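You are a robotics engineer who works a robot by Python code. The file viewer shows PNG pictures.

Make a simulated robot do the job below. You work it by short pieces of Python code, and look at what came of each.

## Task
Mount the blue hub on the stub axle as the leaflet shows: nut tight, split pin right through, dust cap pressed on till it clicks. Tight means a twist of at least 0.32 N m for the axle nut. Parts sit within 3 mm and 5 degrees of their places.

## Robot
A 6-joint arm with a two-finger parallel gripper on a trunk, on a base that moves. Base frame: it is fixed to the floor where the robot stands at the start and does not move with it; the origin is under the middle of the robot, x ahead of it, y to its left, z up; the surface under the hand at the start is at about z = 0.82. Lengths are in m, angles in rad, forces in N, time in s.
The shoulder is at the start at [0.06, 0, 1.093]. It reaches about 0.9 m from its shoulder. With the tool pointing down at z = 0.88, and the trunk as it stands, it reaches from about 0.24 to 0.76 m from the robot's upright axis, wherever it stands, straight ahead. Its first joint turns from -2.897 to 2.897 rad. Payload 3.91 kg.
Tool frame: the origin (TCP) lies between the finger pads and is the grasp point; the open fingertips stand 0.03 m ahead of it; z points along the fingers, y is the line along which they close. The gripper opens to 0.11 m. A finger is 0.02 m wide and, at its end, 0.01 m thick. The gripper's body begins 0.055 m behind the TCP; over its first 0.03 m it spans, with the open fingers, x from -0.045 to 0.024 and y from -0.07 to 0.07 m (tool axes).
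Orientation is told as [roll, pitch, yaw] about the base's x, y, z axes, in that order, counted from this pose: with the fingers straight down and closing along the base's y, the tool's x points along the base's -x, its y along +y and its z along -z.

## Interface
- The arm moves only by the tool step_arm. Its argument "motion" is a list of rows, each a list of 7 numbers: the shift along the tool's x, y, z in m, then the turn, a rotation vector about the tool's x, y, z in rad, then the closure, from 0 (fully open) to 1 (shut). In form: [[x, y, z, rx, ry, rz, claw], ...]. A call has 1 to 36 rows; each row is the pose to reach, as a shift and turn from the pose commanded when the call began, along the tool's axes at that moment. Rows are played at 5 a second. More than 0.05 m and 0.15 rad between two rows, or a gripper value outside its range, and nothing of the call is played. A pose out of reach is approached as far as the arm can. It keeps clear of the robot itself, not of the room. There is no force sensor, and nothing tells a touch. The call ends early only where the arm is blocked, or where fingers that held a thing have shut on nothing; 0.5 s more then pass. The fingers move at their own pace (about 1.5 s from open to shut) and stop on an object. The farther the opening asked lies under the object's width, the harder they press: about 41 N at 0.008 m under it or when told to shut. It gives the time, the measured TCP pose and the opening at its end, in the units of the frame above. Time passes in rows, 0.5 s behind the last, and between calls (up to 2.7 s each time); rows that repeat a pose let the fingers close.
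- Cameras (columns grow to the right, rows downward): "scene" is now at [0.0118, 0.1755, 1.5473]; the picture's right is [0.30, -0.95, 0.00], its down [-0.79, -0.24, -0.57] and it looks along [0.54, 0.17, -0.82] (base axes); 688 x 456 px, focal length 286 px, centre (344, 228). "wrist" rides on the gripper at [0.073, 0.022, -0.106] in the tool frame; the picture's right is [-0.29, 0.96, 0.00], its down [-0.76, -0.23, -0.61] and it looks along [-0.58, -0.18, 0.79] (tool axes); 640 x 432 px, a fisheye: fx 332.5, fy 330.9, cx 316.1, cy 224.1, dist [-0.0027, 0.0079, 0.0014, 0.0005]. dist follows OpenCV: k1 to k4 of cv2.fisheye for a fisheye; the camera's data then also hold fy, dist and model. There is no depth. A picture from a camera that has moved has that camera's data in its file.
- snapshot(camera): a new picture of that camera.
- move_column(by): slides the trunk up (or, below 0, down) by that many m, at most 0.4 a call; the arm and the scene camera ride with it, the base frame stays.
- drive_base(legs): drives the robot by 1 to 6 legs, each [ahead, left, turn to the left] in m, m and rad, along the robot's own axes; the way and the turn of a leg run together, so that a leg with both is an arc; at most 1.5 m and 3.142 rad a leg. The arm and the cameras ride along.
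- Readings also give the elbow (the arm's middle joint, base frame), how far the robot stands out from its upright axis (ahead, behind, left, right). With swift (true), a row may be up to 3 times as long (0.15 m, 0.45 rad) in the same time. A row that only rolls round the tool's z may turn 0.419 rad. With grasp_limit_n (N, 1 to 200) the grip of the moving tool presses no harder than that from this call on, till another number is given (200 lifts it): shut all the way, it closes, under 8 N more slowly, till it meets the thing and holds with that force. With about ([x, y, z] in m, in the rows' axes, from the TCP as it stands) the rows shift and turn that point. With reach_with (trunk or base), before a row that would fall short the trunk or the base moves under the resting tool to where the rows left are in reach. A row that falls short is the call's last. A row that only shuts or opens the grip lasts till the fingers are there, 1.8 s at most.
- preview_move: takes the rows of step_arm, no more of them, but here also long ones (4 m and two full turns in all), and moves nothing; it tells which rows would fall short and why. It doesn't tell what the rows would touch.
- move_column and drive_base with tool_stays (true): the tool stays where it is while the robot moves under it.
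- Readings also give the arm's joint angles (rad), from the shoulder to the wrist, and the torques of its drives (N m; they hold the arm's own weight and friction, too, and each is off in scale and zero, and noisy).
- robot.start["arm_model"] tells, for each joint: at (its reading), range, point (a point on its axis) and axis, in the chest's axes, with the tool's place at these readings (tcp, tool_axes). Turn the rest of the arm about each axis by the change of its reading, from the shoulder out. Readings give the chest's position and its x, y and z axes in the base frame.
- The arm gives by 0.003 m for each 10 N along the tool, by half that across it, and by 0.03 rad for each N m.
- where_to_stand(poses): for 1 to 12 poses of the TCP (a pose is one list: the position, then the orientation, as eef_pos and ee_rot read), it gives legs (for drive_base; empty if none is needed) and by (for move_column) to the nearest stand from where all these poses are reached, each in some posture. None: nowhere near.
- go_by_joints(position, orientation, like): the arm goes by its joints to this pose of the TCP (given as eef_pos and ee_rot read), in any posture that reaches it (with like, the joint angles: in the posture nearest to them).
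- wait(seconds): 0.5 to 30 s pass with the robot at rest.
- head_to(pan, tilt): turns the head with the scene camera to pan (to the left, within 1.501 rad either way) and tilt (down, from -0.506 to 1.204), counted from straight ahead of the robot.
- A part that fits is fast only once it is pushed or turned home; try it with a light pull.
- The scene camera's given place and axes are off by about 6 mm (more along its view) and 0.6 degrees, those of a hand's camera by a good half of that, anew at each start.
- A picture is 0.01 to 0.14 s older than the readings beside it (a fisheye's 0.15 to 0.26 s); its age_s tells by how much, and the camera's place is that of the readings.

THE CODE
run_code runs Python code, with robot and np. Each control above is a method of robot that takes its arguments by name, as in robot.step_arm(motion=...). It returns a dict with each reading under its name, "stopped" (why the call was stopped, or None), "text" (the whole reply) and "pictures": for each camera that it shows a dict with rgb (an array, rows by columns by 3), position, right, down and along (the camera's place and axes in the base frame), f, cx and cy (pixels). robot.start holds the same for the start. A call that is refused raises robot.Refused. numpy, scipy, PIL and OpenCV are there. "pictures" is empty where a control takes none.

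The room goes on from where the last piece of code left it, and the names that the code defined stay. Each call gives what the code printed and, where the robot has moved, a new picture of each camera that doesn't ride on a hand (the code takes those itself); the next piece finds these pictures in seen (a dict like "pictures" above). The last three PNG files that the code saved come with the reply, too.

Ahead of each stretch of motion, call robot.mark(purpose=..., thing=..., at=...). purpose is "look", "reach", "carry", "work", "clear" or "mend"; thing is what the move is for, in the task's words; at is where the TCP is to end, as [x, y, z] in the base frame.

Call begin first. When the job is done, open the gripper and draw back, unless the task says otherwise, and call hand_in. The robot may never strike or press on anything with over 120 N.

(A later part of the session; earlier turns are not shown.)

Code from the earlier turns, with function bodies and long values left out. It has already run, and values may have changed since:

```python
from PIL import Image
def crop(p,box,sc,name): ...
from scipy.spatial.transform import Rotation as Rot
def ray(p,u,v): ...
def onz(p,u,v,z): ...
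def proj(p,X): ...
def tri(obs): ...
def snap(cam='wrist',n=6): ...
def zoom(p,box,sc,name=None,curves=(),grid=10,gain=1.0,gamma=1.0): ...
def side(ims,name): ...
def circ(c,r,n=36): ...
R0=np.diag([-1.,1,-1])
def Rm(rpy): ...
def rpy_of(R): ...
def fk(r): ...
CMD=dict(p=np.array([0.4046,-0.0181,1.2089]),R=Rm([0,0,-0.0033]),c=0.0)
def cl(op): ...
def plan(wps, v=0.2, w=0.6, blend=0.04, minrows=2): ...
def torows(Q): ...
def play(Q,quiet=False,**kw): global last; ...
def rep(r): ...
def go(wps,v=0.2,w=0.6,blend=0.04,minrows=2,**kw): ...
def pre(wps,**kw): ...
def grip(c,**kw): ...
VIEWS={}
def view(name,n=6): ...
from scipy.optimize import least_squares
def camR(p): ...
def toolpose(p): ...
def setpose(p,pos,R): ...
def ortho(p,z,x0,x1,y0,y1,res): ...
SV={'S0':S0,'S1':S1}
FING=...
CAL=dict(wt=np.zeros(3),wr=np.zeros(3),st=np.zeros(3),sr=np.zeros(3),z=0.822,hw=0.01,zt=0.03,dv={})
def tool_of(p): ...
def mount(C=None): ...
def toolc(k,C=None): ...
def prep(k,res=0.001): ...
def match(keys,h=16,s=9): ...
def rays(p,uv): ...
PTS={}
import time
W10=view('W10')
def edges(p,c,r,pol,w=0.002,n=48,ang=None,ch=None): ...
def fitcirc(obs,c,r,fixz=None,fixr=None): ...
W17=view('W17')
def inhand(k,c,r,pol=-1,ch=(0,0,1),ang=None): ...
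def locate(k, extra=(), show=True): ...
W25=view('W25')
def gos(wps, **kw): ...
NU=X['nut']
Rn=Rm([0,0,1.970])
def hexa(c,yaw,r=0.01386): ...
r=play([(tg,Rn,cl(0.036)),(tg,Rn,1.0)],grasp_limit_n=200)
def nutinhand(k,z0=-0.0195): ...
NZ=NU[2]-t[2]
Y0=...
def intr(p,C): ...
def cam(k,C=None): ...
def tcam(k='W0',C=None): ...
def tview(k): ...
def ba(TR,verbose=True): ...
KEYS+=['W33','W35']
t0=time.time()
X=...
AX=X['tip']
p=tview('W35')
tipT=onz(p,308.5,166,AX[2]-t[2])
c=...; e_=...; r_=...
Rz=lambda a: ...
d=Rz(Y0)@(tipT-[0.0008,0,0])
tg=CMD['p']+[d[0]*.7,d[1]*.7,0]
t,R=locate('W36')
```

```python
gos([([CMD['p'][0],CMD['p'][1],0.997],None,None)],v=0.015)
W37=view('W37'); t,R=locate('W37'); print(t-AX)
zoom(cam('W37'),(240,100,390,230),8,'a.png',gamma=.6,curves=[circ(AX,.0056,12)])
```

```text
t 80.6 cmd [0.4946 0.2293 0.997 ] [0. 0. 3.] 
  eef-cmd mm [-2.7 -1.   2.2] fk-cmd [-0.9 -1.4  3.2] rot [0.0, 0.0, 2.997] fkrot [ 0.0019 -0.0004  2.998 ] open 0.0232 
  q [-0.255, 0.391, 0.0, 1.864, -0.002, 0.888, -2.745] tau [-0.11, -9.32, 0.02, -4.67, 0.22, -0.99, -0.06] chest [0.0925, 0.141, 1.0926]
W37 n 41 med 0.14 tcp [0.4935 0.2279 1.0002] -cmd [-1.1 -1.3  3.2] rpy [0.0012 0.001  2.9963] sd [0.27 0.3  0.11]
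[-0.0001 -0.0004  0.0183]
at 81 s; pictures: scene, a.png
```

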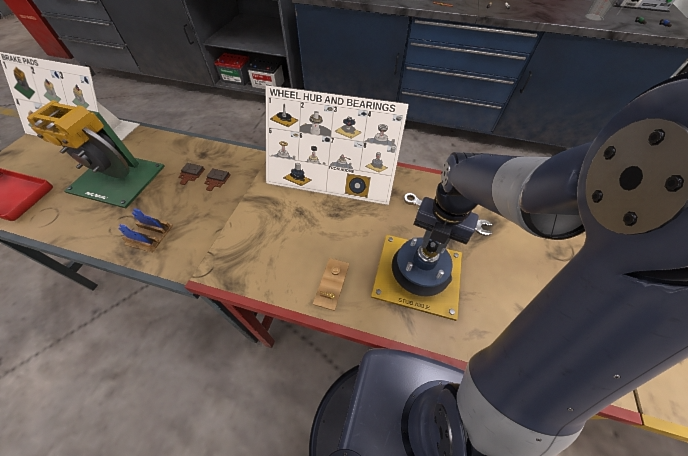

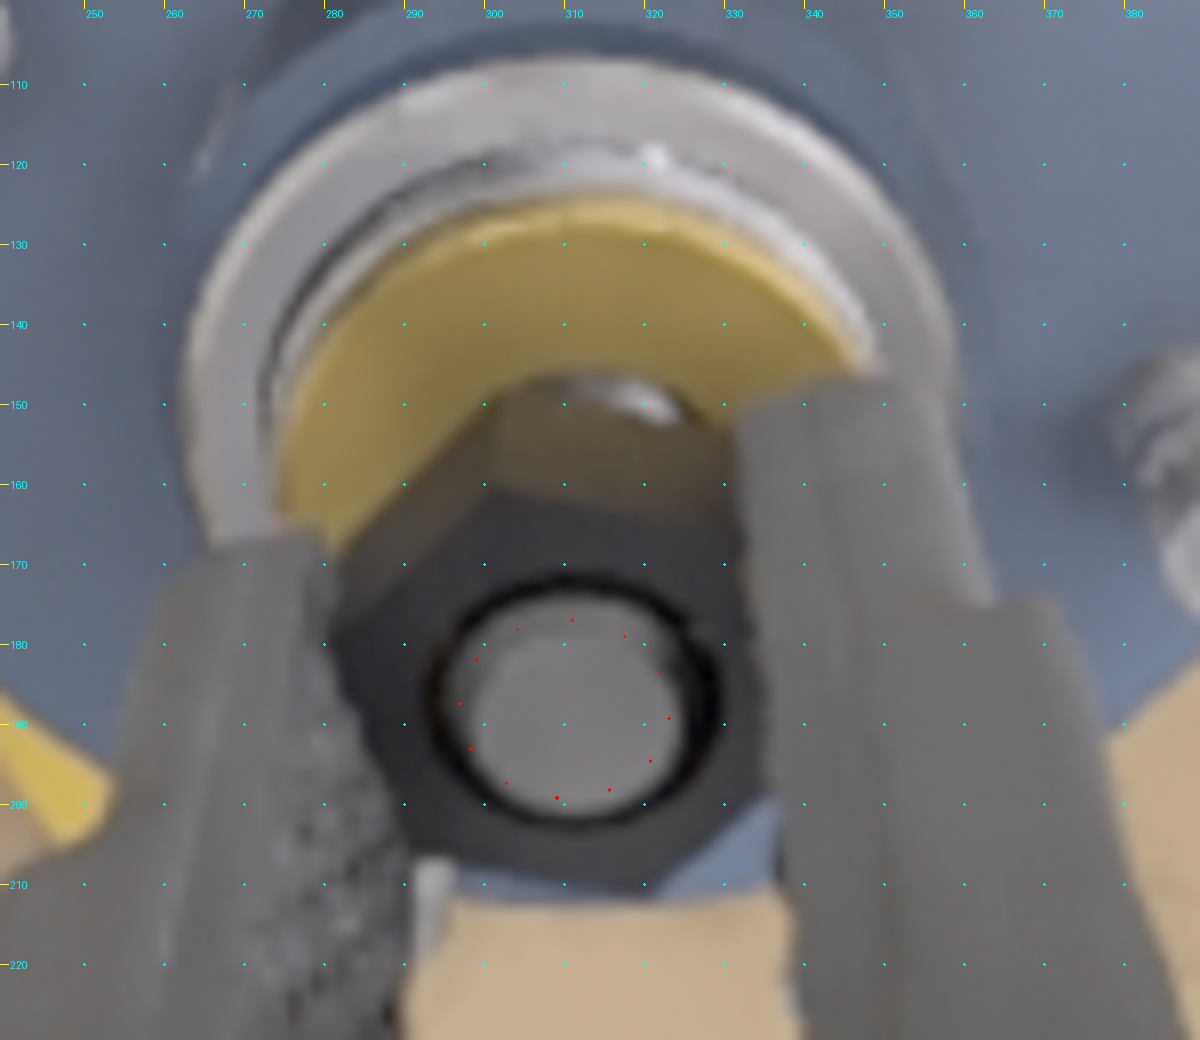

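```python
YAW=[3.0]
C0=np.array([0.4934,0.2285])
def turnQ(y1,z1,c,step=0.3,ecc=0.0,Cxy=None):
    Cxy=C0 if Cxy is None else Cxy
    y0=YAW[0]; p0=CMD['p']; N=max(2,int(np.ceil(abs(y1-y0)/step)))
    while True:
        k=np.arange(N); wt=np.minimum(1,np.minimum((k+1)/2.5,(N-k-.6)/2.5))
        if wt.max()/wt.sum()*abs(y1-y0)<=step+1e-6: break
        N+=1
    f=np.cumsum(wt)/wt.sum(); Q=[]
    e0=p0[:2]-(Cxy-ecc*np.array([np.cos(y0),np.sin(y0)]))
    for i,a in enumerate(f):
        y=y0+(y1-y0)*a; xy=Cxy-ecc*np.array([np.cos(y),np.sin(y)])+e0*max(0,1-(i+1)/min(4,N))
        Q.append((np.array([xy[0],xy[1],p0[2]+(z1-p0[2])*a]),Rm([0,0,y]),c))
    return Q
def turn(y1,z1,c,**kw):
    r=play(turnQ(y1,z1,c,**kw)); YAW[0]=y1; return r
robot.mark(purpose='work',thing='axle nut',at=[0.4935,0.2283,0.990])
turn(-2.45,0.9955,1.0,ecc=0.0007)
W38=view('W38'); t,R=locate('W38'); print(t-AX)
zoom(cam('W38'),(240,100,390,230),8,'a.png',gamma=.6,curves=[circ(AX,.0056,12)])
```

```text
t 85.2 cmd [0.4939 0.2289 0.9955] [ 0.    0.   -2.45] 
  eef-cmd mm [-0.8  0.3  2.8] fk-cmd [-0.6 -1.3  3. ] rot [0.002, -0.002, -2.451] fkrot [ 0.0021 -0.0013 -2.4503] open 0.0232 
  q [-0.255, 0.393, 0.0, 1.868, -0.003, 0.881, 2.704] tau [-0.3, -9.01, 0.12, -4.08, 0.2, -0.56, -0.06] chest [0.0927, 0.141, 1.0926]
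W38 n 33 med 0.26 tcp [0.4963 0.2284 0.9982] -cmd [ 2.4 -0.6  2.7] rpy [ 0.0018 -0.0009 -2.4418] sd [0.48 0.48 0.48]
[0.0028 0.0001 0.0164]
at 85 s; pictures: scene, a.png
```

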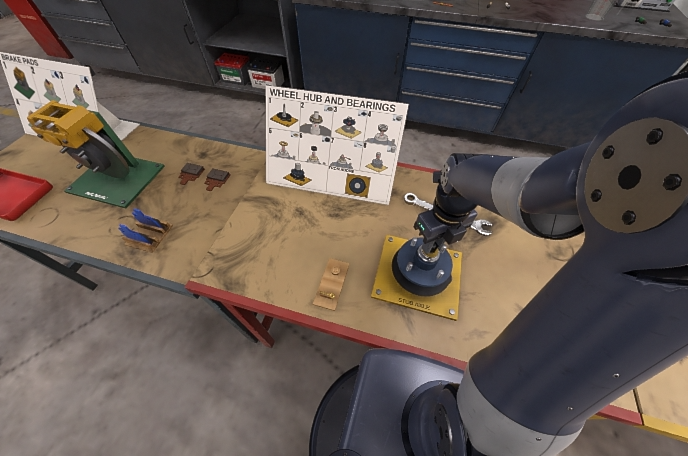

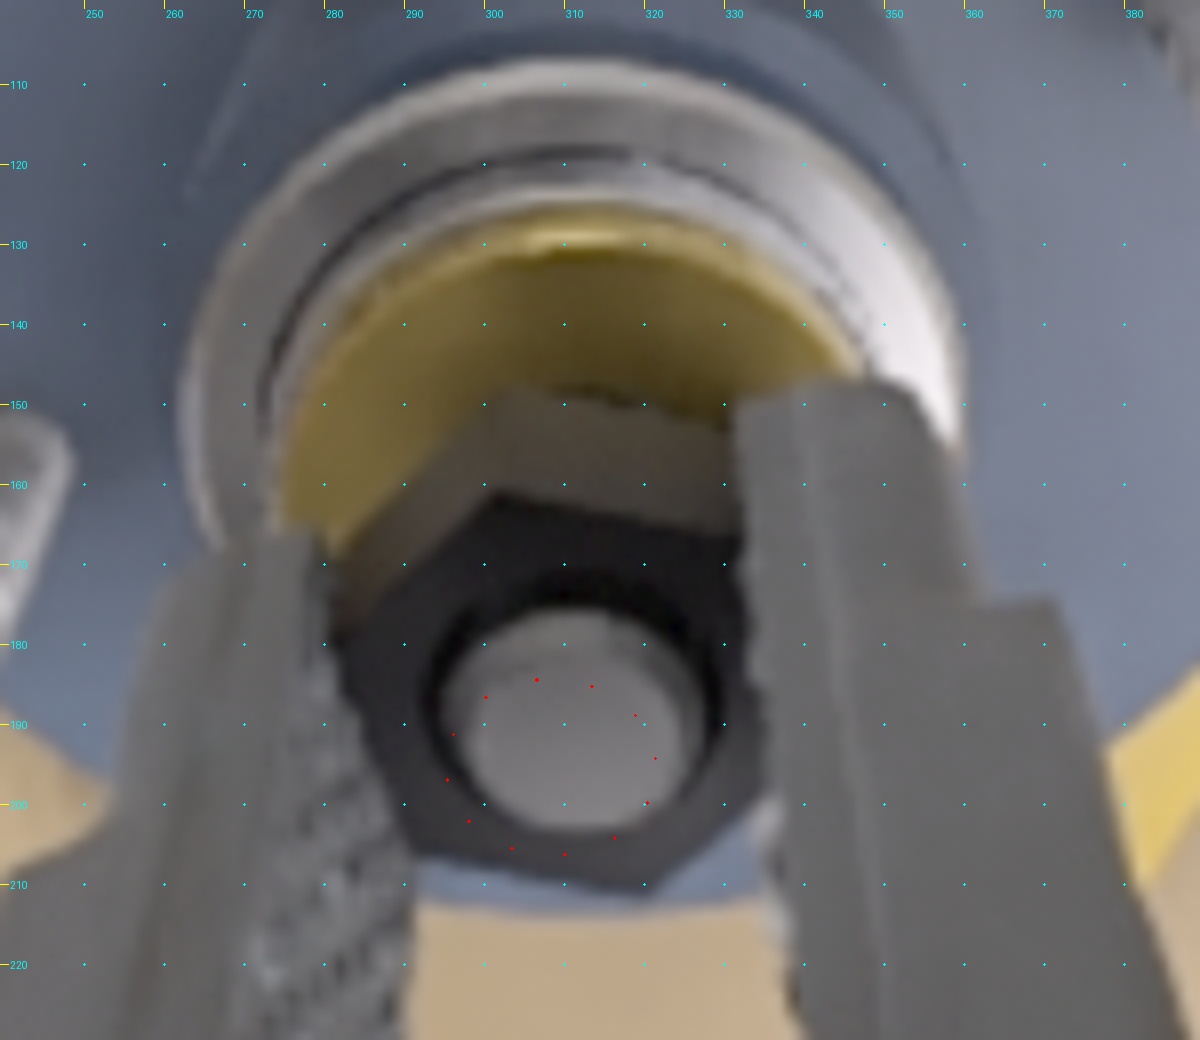

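```python
def rewind(z):
    p0=np.array([CMD['p'][0],CMD['p'][1],z]); R_=CMD['R']; o=cl(0.038)
    sv=dict(CMD); CMD['p']=p0; Q=turnQ(YAW[0]+5*np.pi/3,z,o,step=0.4); CMD.update(sv)
    r=play([(p0,R_,CMD['c']),(p0,R_,o)]+Q); YAW[0]+=5*np.pi/3; return r
C0=np.array([0.4937,0.2287])
rewind(0.9985)
W39=view('W39'); 
zoom(tview('W39'),(240,100,390,230),8,'a.png',gamma=.6,curves=[hexa([0,0,-0.0208],0)])
```

```text
t 89.5 cmd [0.4937 0.2287 0.9985] [0.    0.    2.786] 
  eef-cmd mm [-1.1 -2.3 -1.2] fk-cmd [-1.1 -1.4  0.7] rot [0.002, 0.002, 2.786] fkrot [0.0025 0.0007 2.7867] open 0.038 
  q [-0.25, 0.391, 0.0, 1.871, -0.003, 0.88, -2.538] tau [0.53, -12.14, 0.19, -5.29, -0.08, 0.03, -0.02] chest [0.0925, 0.1426, 1.0936]
at 89 s; pictures: scene, a.png
```

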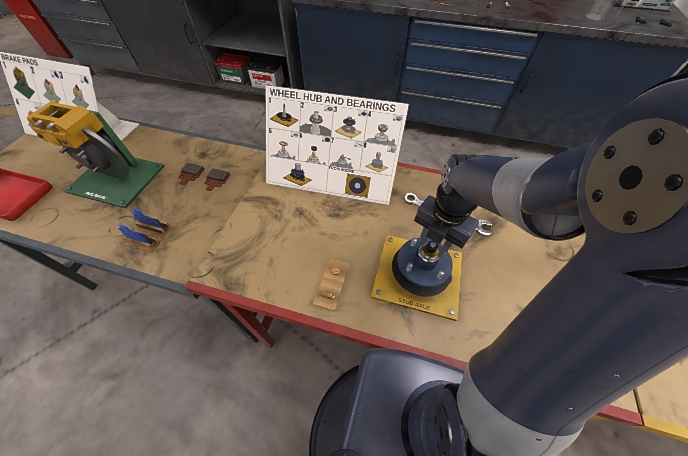

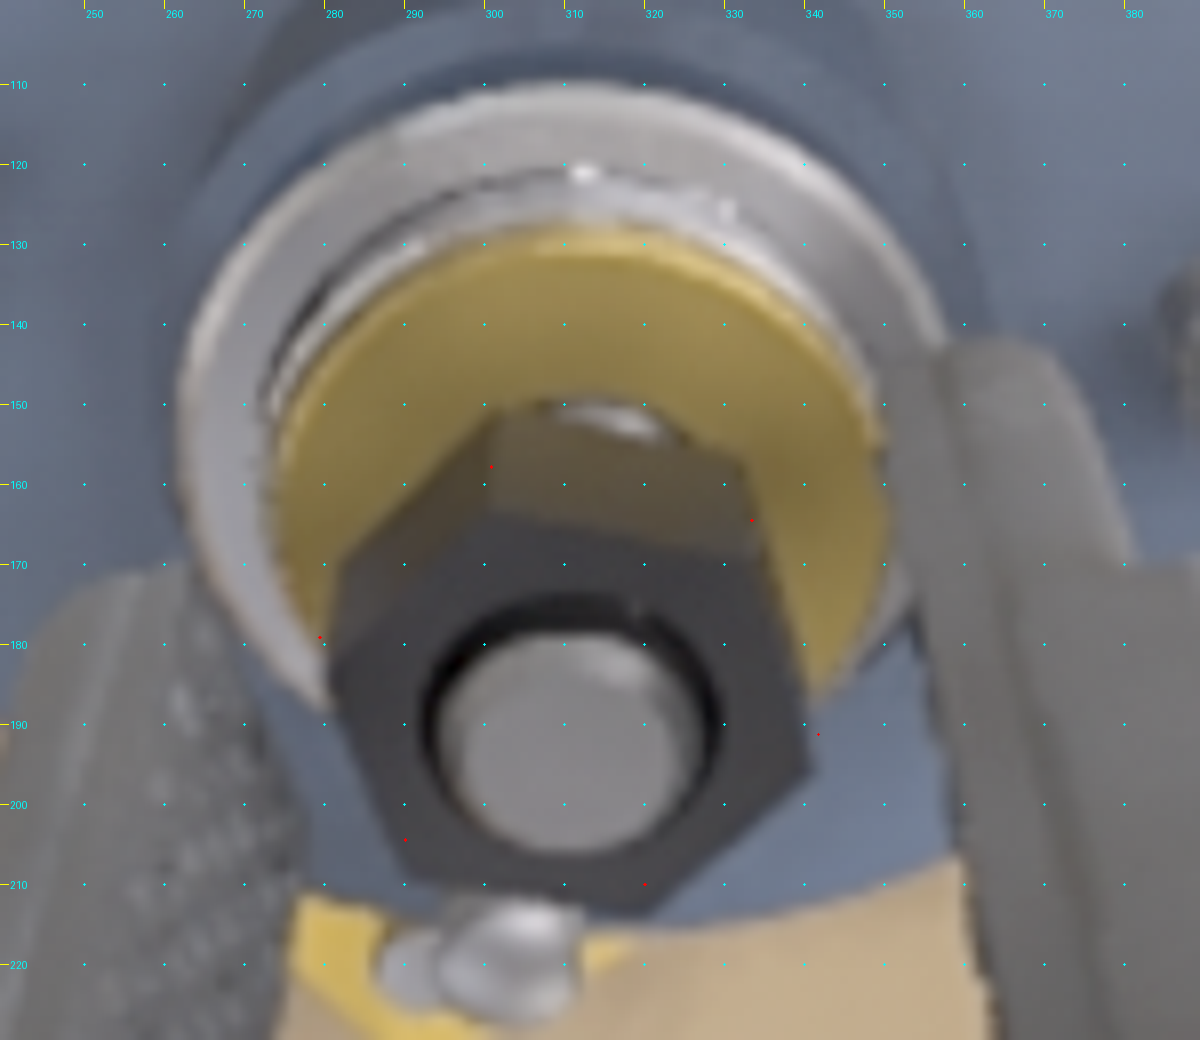

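```python
C0=np.array([0.4933,0.2287])
def stroke(dz,ang=5*np.pi/3,step=0.36,lim=22):
    Q=[(CMD['p'],CMD['R'],1.0)]+turnQ(YAW[0]-ang,CMD['p'][2]-dz,1.0,step=step,ecc=0.0005)
    r=play(Q,grasp_limit_n=lim); YAW[0]-=ang; return r
def free(r): return (not r['stopped']) and abs(r['joint torques'][6])<0.22 and r['opening']<0.0245
r=stroke(0.002); W40=view('W40')
if free(r):
    rewind(0.9972); r=stroke(0.002)
W41=view('W41')
side([zoom(tview(k),(255,100,370,225),5,gamma=.6) for k in('W38','W40','W41')],'a.png')
```

```text
t 94.0 cmd [0.4937 0.229  0.9965] [ 0.    0.   -2.45] 
  eef-cmd mm [-0.7 -0.5 -0.5] fk-cmd [-1.   0.1  0.6] rot [0.002, 0.0, -2.449] fkrot [ 0.002   0.0003 -2.4489] open 0.0234 
  q [-0.255, 0.396, 0.0, 1.873, -0.002, 0.871, 2.702] tau [-0.02, -11.46, 0.19, -4.48, 0.19, 0.22, -0.06] chest [0.0926, 0.1425, 1.0937]
t 98.0 cmd [0.4933 0.2287 0.9972] [0.    0.    2.786] 
  eef-cmd mm [-0.3  1.   0.4] fk-cmd [-0.7  1.1  0. ] rot [0.005, -0.001, 2.783] fkrot [ 0.0056 -0.0008  2.785 ] open 0.0384 
  q [-0.258, 0.398, 0.0, 1.869, -0.005, 0.878, -2.527] tau [0.59, -11.43, 0.16, -4.71, -0.06, -0.14, -0.01] chest [0.0925, 0.1426, 1.0936]
t 102.8 cmd [0.4937 0.229  0.9952] [ 0.    0.   -2.45] 
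  eef-cmd mm [-0.7  0.4 -1. ] fk-cmd [-0.7 -0.4  0.6] rot [-0.002, -0.003, -2.455] fkrot [-0.0027 -0.0006 -2.4541] open 0.0234 
  q [-0.251, 0.401, 0.0, 1.871, 0.003, 0.871, 2.7] tau [-0.35, -12.93, 0.03, -6.27, 0.19, -0.44, -0.03] chest [0.0923, 0.1425, 1.0936]
at 103 s; pictures: scene, a.png
```

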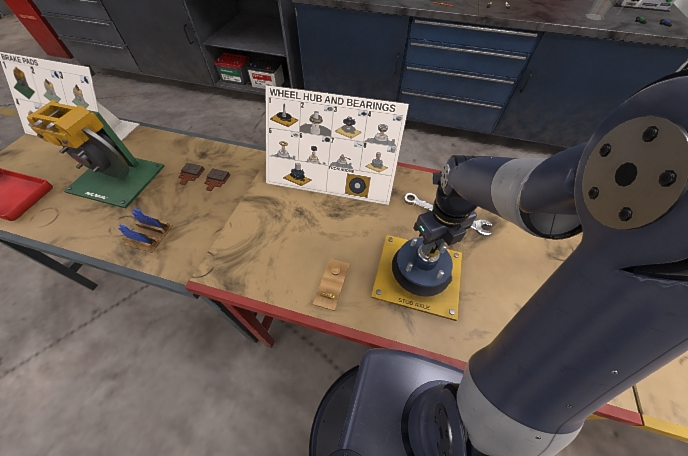

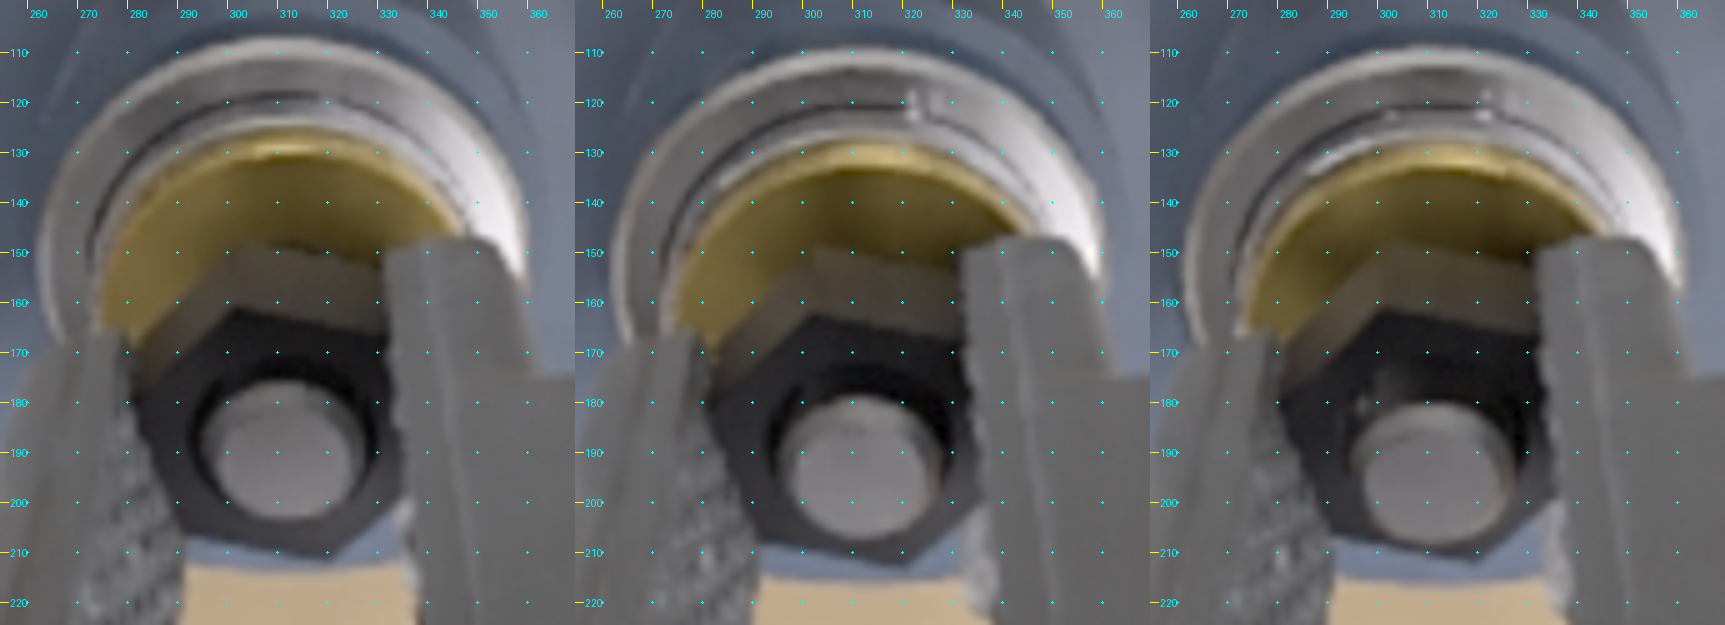

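```python
rewind(0.9952); r=stroke(0.002); W42=view('W42')
if free(r):
    rewind(0.9936); r=stroke(0.002)
W43=view('W43')
side([zoom(tview(k),(255,100,370,225),5,gamma=.6) for k in('W41','W42','W43')],'a.png')
```

```text
t 106.8 cmd [0.4933 0.2287 0.9952] [0.    0.    2.786] 
  eef-cmd mm [-0.2  0.7 -1.3] fk-cmd [-0.4  1.2  0.5] rot [0.006, 0.001, 2.784] fkrot [ 0.0032 -0.      2.7827] open 0.0385 
  q [-0.257, 0.401, 0.0, 1.871, -0.003, 0.871, -2.527] tau [0.28, -11.83, -0.04, -5.14, -0.08, -0.14, -0.01] chest [0.0925, 0.1426, 1.0936]
t 111.6 cmd [0.4937 0.229  0.9932] [ 0.    0.   -2.45] 
  eef-cmd mm [-1.7 -1.3  0.3] fk-cmd [-1.8 -0.1  0.7] rot [0.004, -0.003, -2.451] fkrot [ 0.0025 -0.0031 -2.4501] open 0.0234 
  q [-0.257, 0.403, 0.0, 1.876, -0.005, 0.864, 2.707] tau [-1.55, -12.64, 0.01, -6.04, 0.68, -0.29, -0.01] chest [0.0924, 0.1422, 1.0936]
t 115.8 cmd [0.4933 0.2287 0.9936] [0.    0.    2.786] 
  eef-cmd mm [-1.7 -0.5  0.4] fk-cmd [-1.1  0.5  0.9] rot [-0.003, 0.001, 2.786] fkrot [-0.0035  0.0015  2.7868] open 0.0383 
  q [-0.253, 0.4, 0.0, 1.878, 0.003, 0.86, -2.539] tau [0.99, -11.38, 0.09, -5.39, 0.04, -0.09, -0.03] chest [0.0924, 0.1426, 1.0936]
t 120.6 cmd [0.4937 0.229  0.9916] [ 0.    0.   -2.45] 
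  eef-cmd mm [-0.1 -0.5  1.6] fk-cmd [-0.9 -0.5  1.4] rot [0.0, -0.001, -2.453] fkrot [ 0.0008 -0.0022 -2.4539] open 0.0235 
  q [-0.253, 0.407, 0.0, 1.874, -0.002, 0.862, 2.705] tau [0.08, -11.51, 0.25, -5.34, 0.18, -0.39, -0.05] chest [0.0922, 0.1425, 1.0936]
at 121 s; pictures: scene, a.png
```

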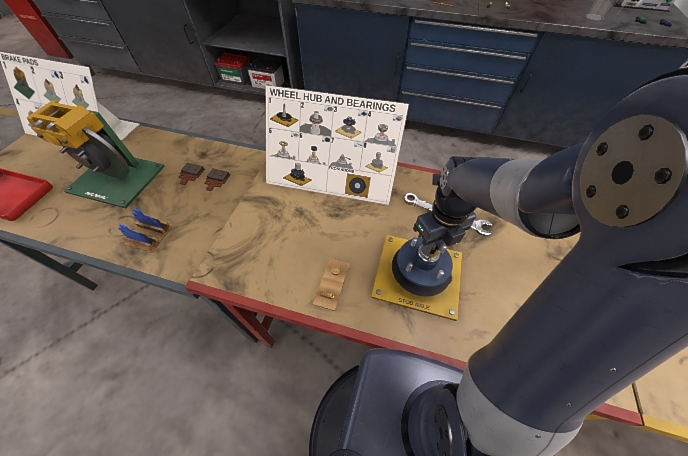

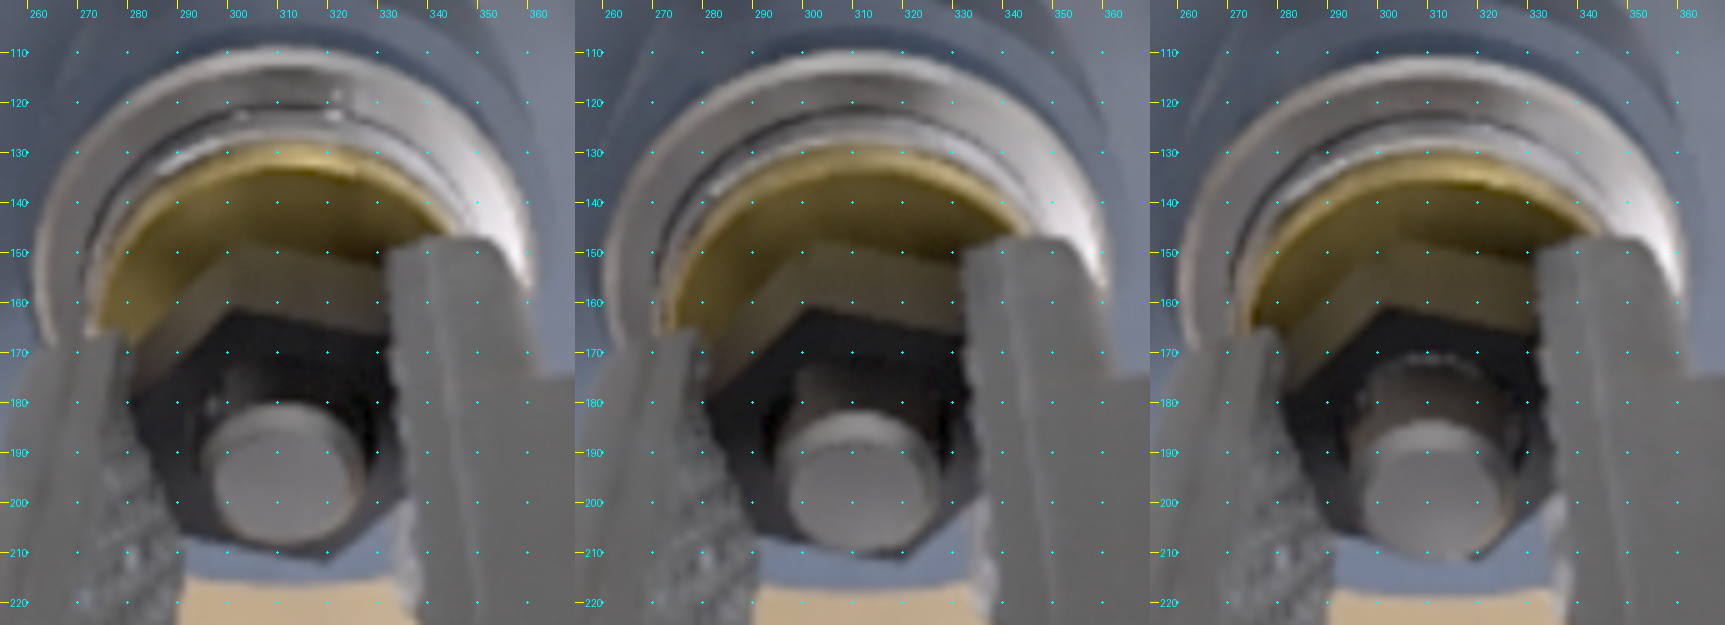

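```python
rewind(0.992)
W44=view('W44',10); t,R=locate('W44')
zoom(tview('W44'),(255,105,370,225),10,'a.png',gamma=.6)
```

```text
t 124.7 cmd [0.4933 0.2287 0.992 ] [0.    0.    2.786] 
  eef-cmd mm [-1.3 -0.6 -1.2] fk-cmd [-1.8  0.8  0.4] rot [0.004, -0.002, 2.785] fkrot [ 0.0055 -0.0033  2.7867] open 0.0386 
  q [-0.257, 0.407, 0.0, 1.876, -0.003, 0.864, -2.531] tau [0.04, -12.38, 0.14, -4.77, -0.1, 0.01, -0.06] chest [0.0925, 0.1426, 1.0936]
W44 n 38 med 4.2 tcp [0.4914 0.2294 0.9909] -cmd [-1.9  0.7 -1.1] rpy [ 0.0068 -0.0021  2.7754] sd [0.43 0.38 0.29]
at 125 s; pictures: scene, a.png
```

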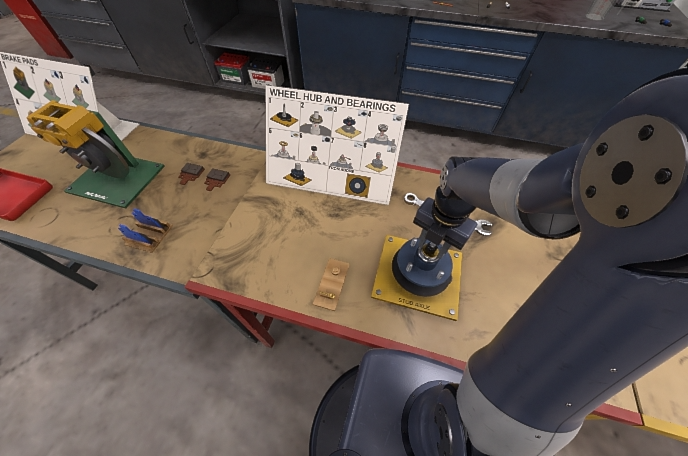

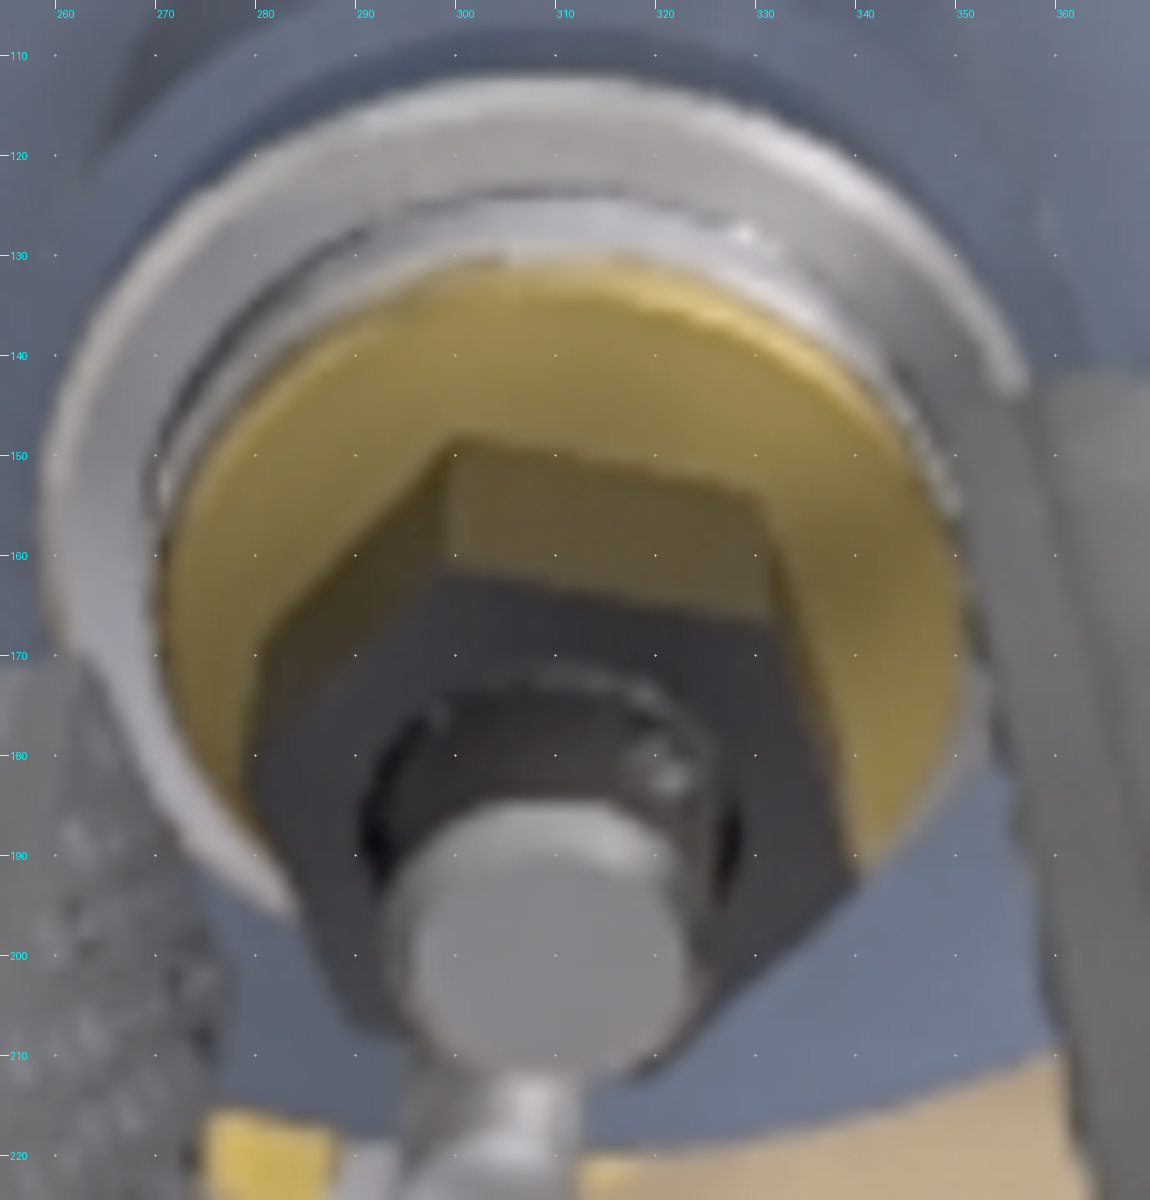

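```python
from scipy.optimize import brentq
def heights(k,tip,feats,zt):
    p=tview(k); a=onz(p,*tip,zt); print('axis',a)
    for nm,u,v,r_ in feats:
        zs=np.arange(zt-0.045,zt+0.002,0.0001); e=np.array([np.linalg.norm((onz(p,u,v,z)-a)[:2])-r_ for z in zs]); i=np.where(e[:-1]*e[1:]<0)[0]
        print(nm,(zs[i]-zt)*1e3)
heights('W44',(309.3,200.8),[('nut bottom',299.7,147.6,.01386),('nut bottom',330.6,153.8,.01386),('nut top',299.2,161.2,.01386),('nut top',331.8,167,.01386),('washer top',310,134.3,.0182),('washer bottom',310,130.3,.0187),('rim in',310,123,.0203)],-0.0095)
```

```text
axis [ 0.0005 -0.0007 -0.0095]
nut bottom [-23.6]
nut bottom [-23.]
nut top [-9.7]
nut top [-10.1]
washer top [-27.]
washer bottom [-30.7]
rim in [-36.2]
at 125 s; pictures: none, as the robot has not moved
```

```python
r=stroke(0.0018); W45=view('W45')
if free(r):
    rewind(0.9906)
W46=view('W46',10)
zoom(tview('W46'),(255,105,370,225),10,'a.png',gamma=.6)
```

```text
t 129.2 cmd [0.4937 0.229  0.9902] [ 0.    0.   -2.45] 
  eef-cmd mm [-0.8 -0.2 -0.5] fk-cmd [-1.2 -0.5  0.8] rot [-0.002, 0.003, -2.451] fkrot [-0.0017  0.0013 -2.4492] open 0.0234 
  q [-0.251, 0.41, 0.0, 1.878, 0.003, 0.853, 2.695] tau [-0.26, -11.67, 0.14, -5.52, 0.14, -0.42, -0.09] chest [0.0922, 0.1425, 1.0936]
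t 133.6 cmd [0.4933 0.2287 0.9906] [0.    0.    2.786] 
  eef-cmd mm [-0.1  1.  -1. ] fk-cmd [-1.   0.5  0.3] rot [-0.003, -0.003, 2.786] fkrot [-0.0007 -0.0027  2.7858] open 0.0384 
  q [-0.253, 0.41, 0.0, 1.878, 0.003, 0.855, -2.538] tau [0.13, -11.46, 0.04, -5.24, -0.08, -0.08, -0.03] chest [0.0925, 0.1426, 1.0936]
at 134 s; pictures: scene, a.png
```

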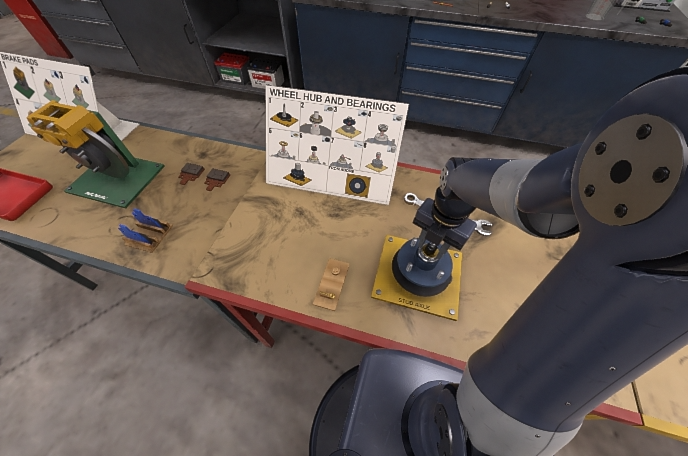

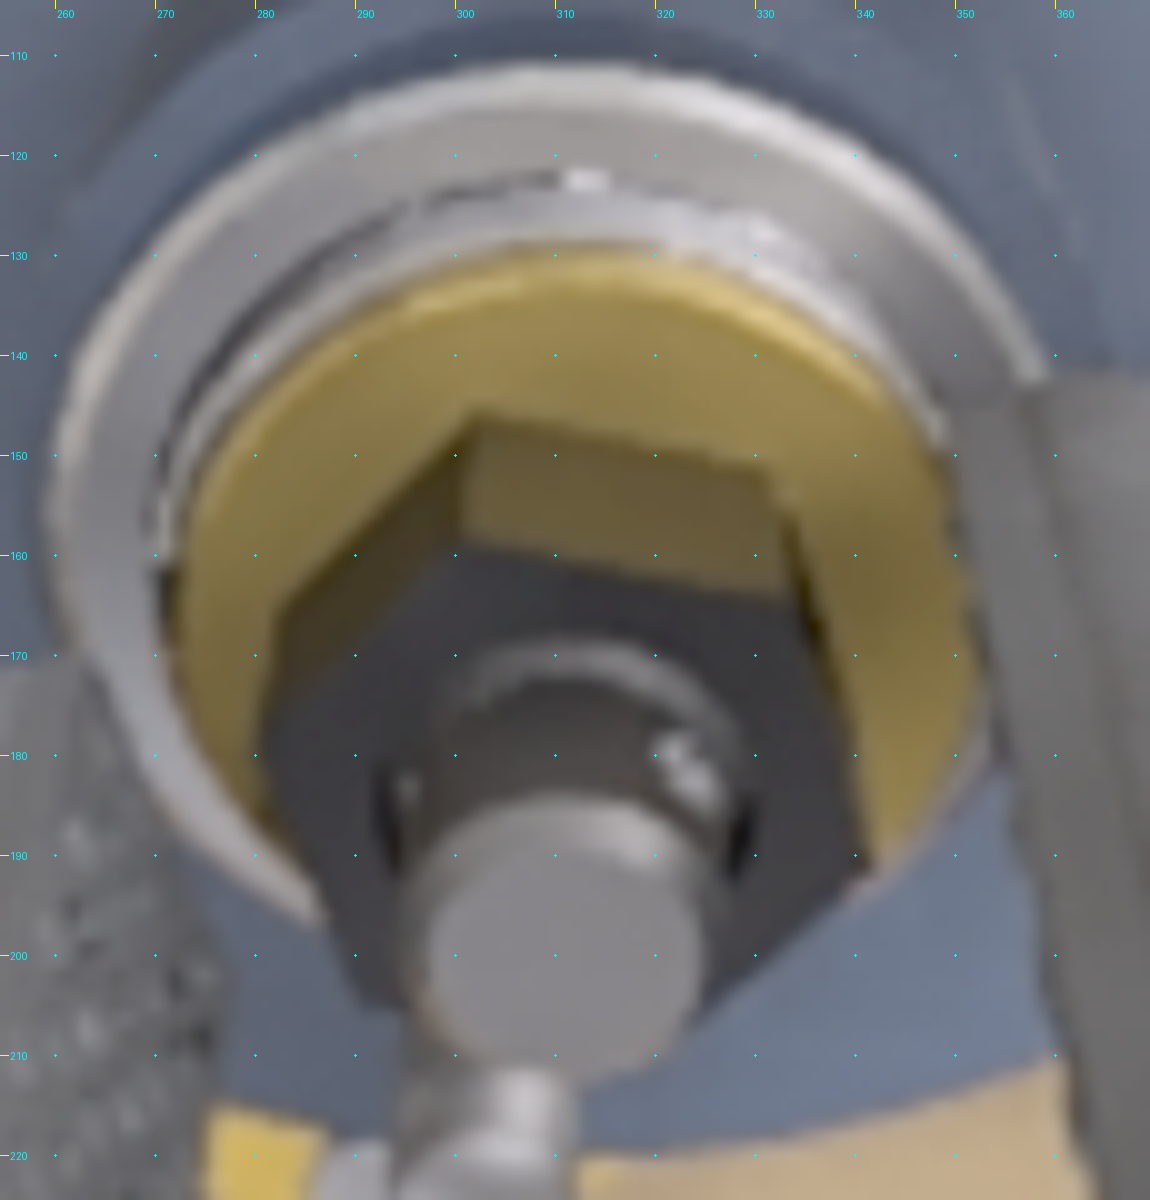

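```python
def short(r): return f"yawcmd {YAW[0]:.3f} lag {((r['ee_rot'][2]-YAW[0]+np.pi)%(2*np.pi)-np.pi):.3f} tau6 {r['joint torques'][6]} open {r['opening']} z {r['eef_pos'][2]} tau {r['joint torques']} {r['stopped']}"
def nudge(ang,step=0.25,close=False,**kw):
    Q=([(CMD['p'],CMD['R'],1.0)] if close else [])+turnQ(YAW[0]-ang,CMD['p'][2]-ang/6.283*0.002,1.0,step=step,ecc=0.0005)
    r=play(Q,quiet=True,**kw); YAW[0]-=ang; print(short(r)); return r
r=nudge(1.4,close=True,grasp_limit_n=22)
while free(r) and YAW[0]>-2.1: r=nudge(0.5,step=0.3)
W47=view('W47'); zoom(tview('W47'),(255,105,370,225),8,'a.png',gamma=.6)
```

```text
yawcmd 1.386 lag -0.002 tau6 -0.03 open 0.0232 z 0.9891 tau [1.25, -12.07, 0.13, -3.58, -0.38, 0.74, -0.03] None
yawcmd 0.886 lag -0.007 tau6 -0.03 open 0.0232 z 0.9892 tau [1.25, -11.21, 0.18, -3.27, -0.46, 0.69, -0.03] None
yawcmd 0.386 lag 0.003 tau6 0.27 open 0.0232 z 0.989 tau [0.45, -11.29, 0.03, -3.32, 0.34, 0.65, 0.27] None
at 139 s; pictures: scene, a.png
```

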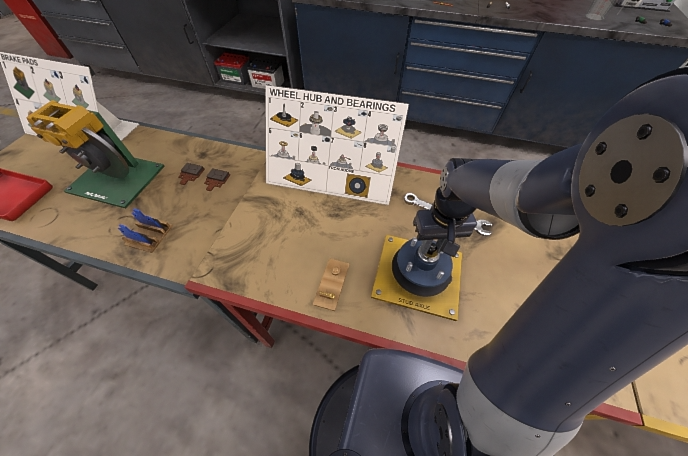

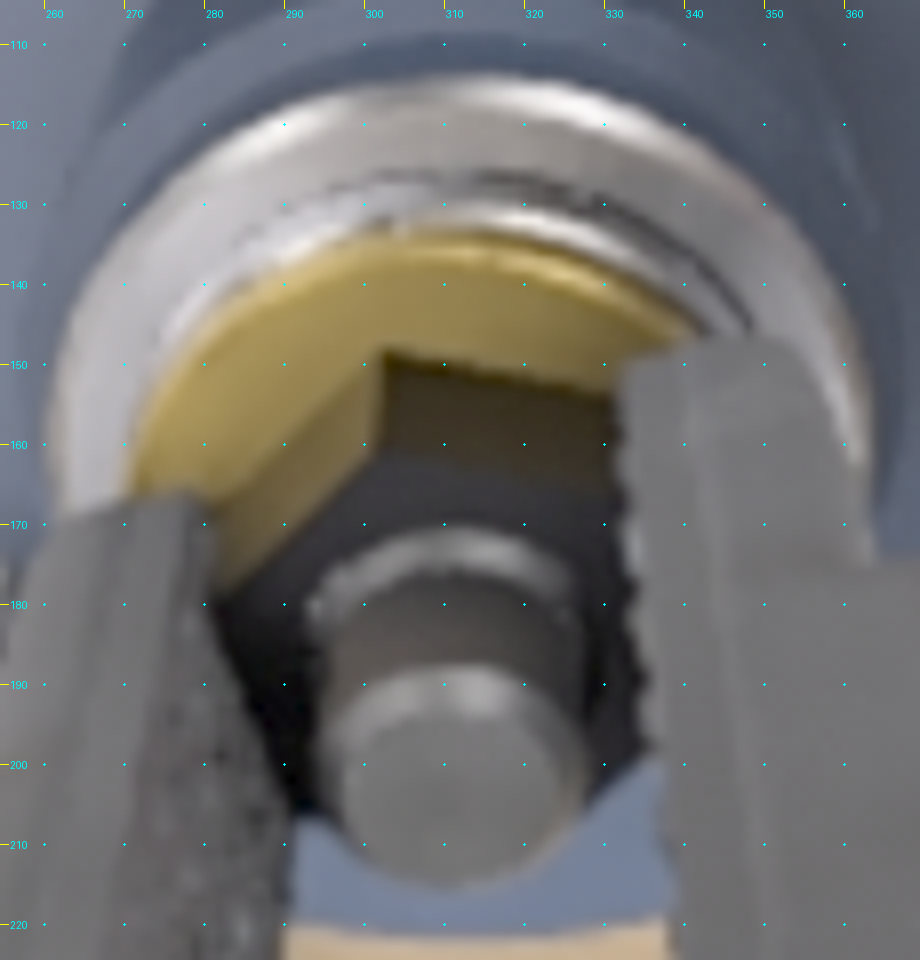

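```python
r=nudge(0.12,step=0.1,close=True,grasp_limit_n=200)
n=0
while r['joint torques'][6]<0.48 and not r['stopped'] and r['opening']<0.0245 and n<3:
    r=nudge(0.12,step=0.1); n+=1
W48=view('W48'); zoom(tview('W48'),(255,105,370,225),8,'a.png',gamma=.6)
```

```text
yawcmd 0.266 lag 0.010 tau6 0.34 open 0.023 z 0.989 tau [0.57, -11.53, 0.04, -2.94, 0.4, 0.5, 0.34] None
yawcmd 0.146 lag 0.010 tau6 0.41 open 0.023 z 0.9889 tau [0.44, -12.0, 0.06, -3.85, 0.31, 0.82, 0.41] None
yawcmd 0.026 lag 0.018 tau6 0.53 open 0.023 z 0.9889 tau [0.45, -12.24, 0.08, -3.67, 0.41, 0.67, 0.53] None
at 141 s; pictures: scene, a.png
```

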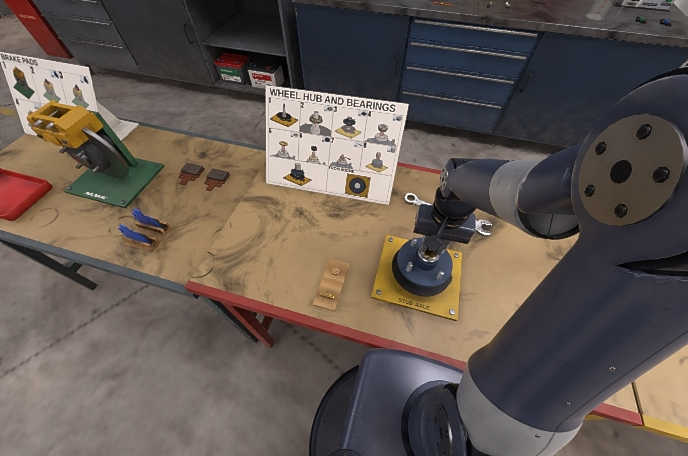

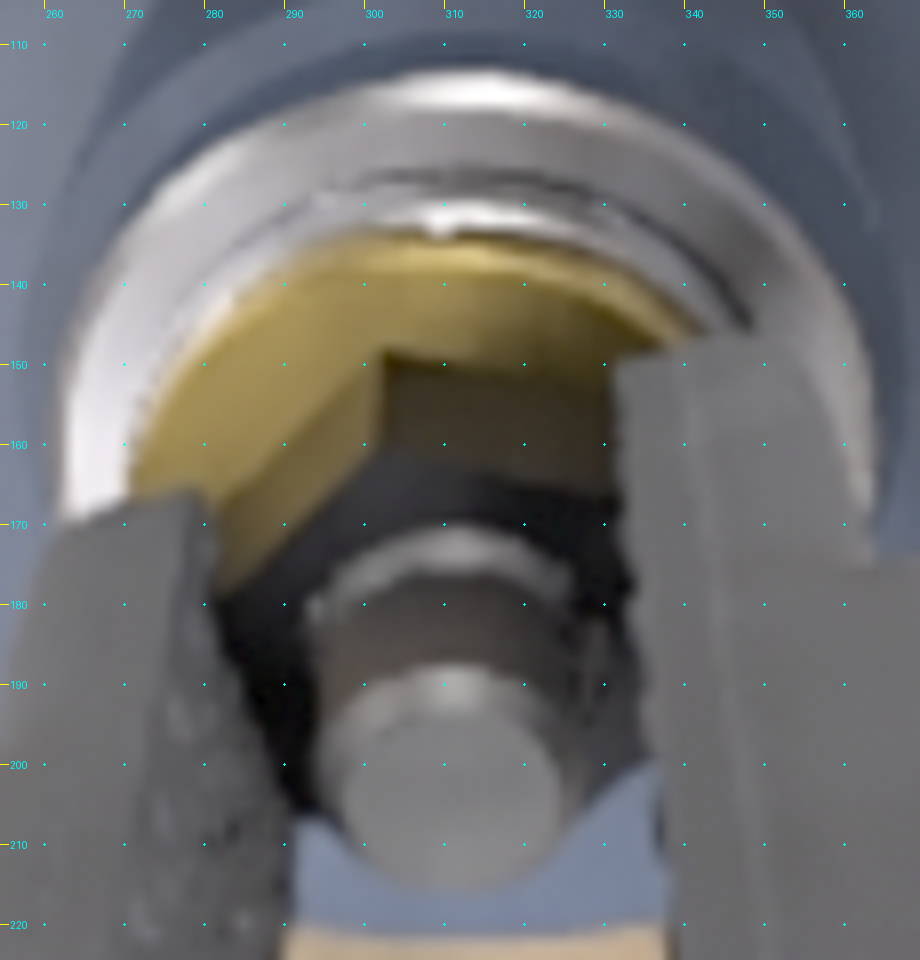

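```python
PC=np.array([0.362,0.438,0.837]); ims=[]
for k,h in (('W7',26),('W8',30),('W11',30),('W35',22)):
    u,v=proj(cam(k),PC)[0].astype(int); ims.append(zoom(cam(k),(u-h,v-h,u+h,v+h),225/h))
side(ims,'a.png')
zoom(cam('W27'),(185,0,315,60),12,'b.png')
ims=[]
for k,h in (('W0',12),('W1',14),('W7',22),('W15',18)):
    u,v=proj(cam(k),AX-[0,0,0.007])[0].astype(int); ims.append(zoom(cam(k),(u-h,v-h,u+h,v+h),225/h,gamma=.6,curves=[AX+[0,-.007,-.006],AX+[0,.007,-.006]]))
ims2=[zoom(W10,(235,175,315,255),5.6,gamma=.55),zoom(W17,(280,225,340,285),7.5,gamma=.55),zoom(W25,(285,180,345,240),7.5,gamma=.55),zoom(W46,(285,160,345,220),7.5,gamma=.55)]
o=Image.new('RGB',(1800,900))
for i,im in enumerate(ims): o.paste(im,(450*i,0))
for i,im in enumerate(ims2): o.paste(im,(450*i,450))
o.save('c.png')
```

```text
at 141 s; pictures: a.png, b.png, c.png
```

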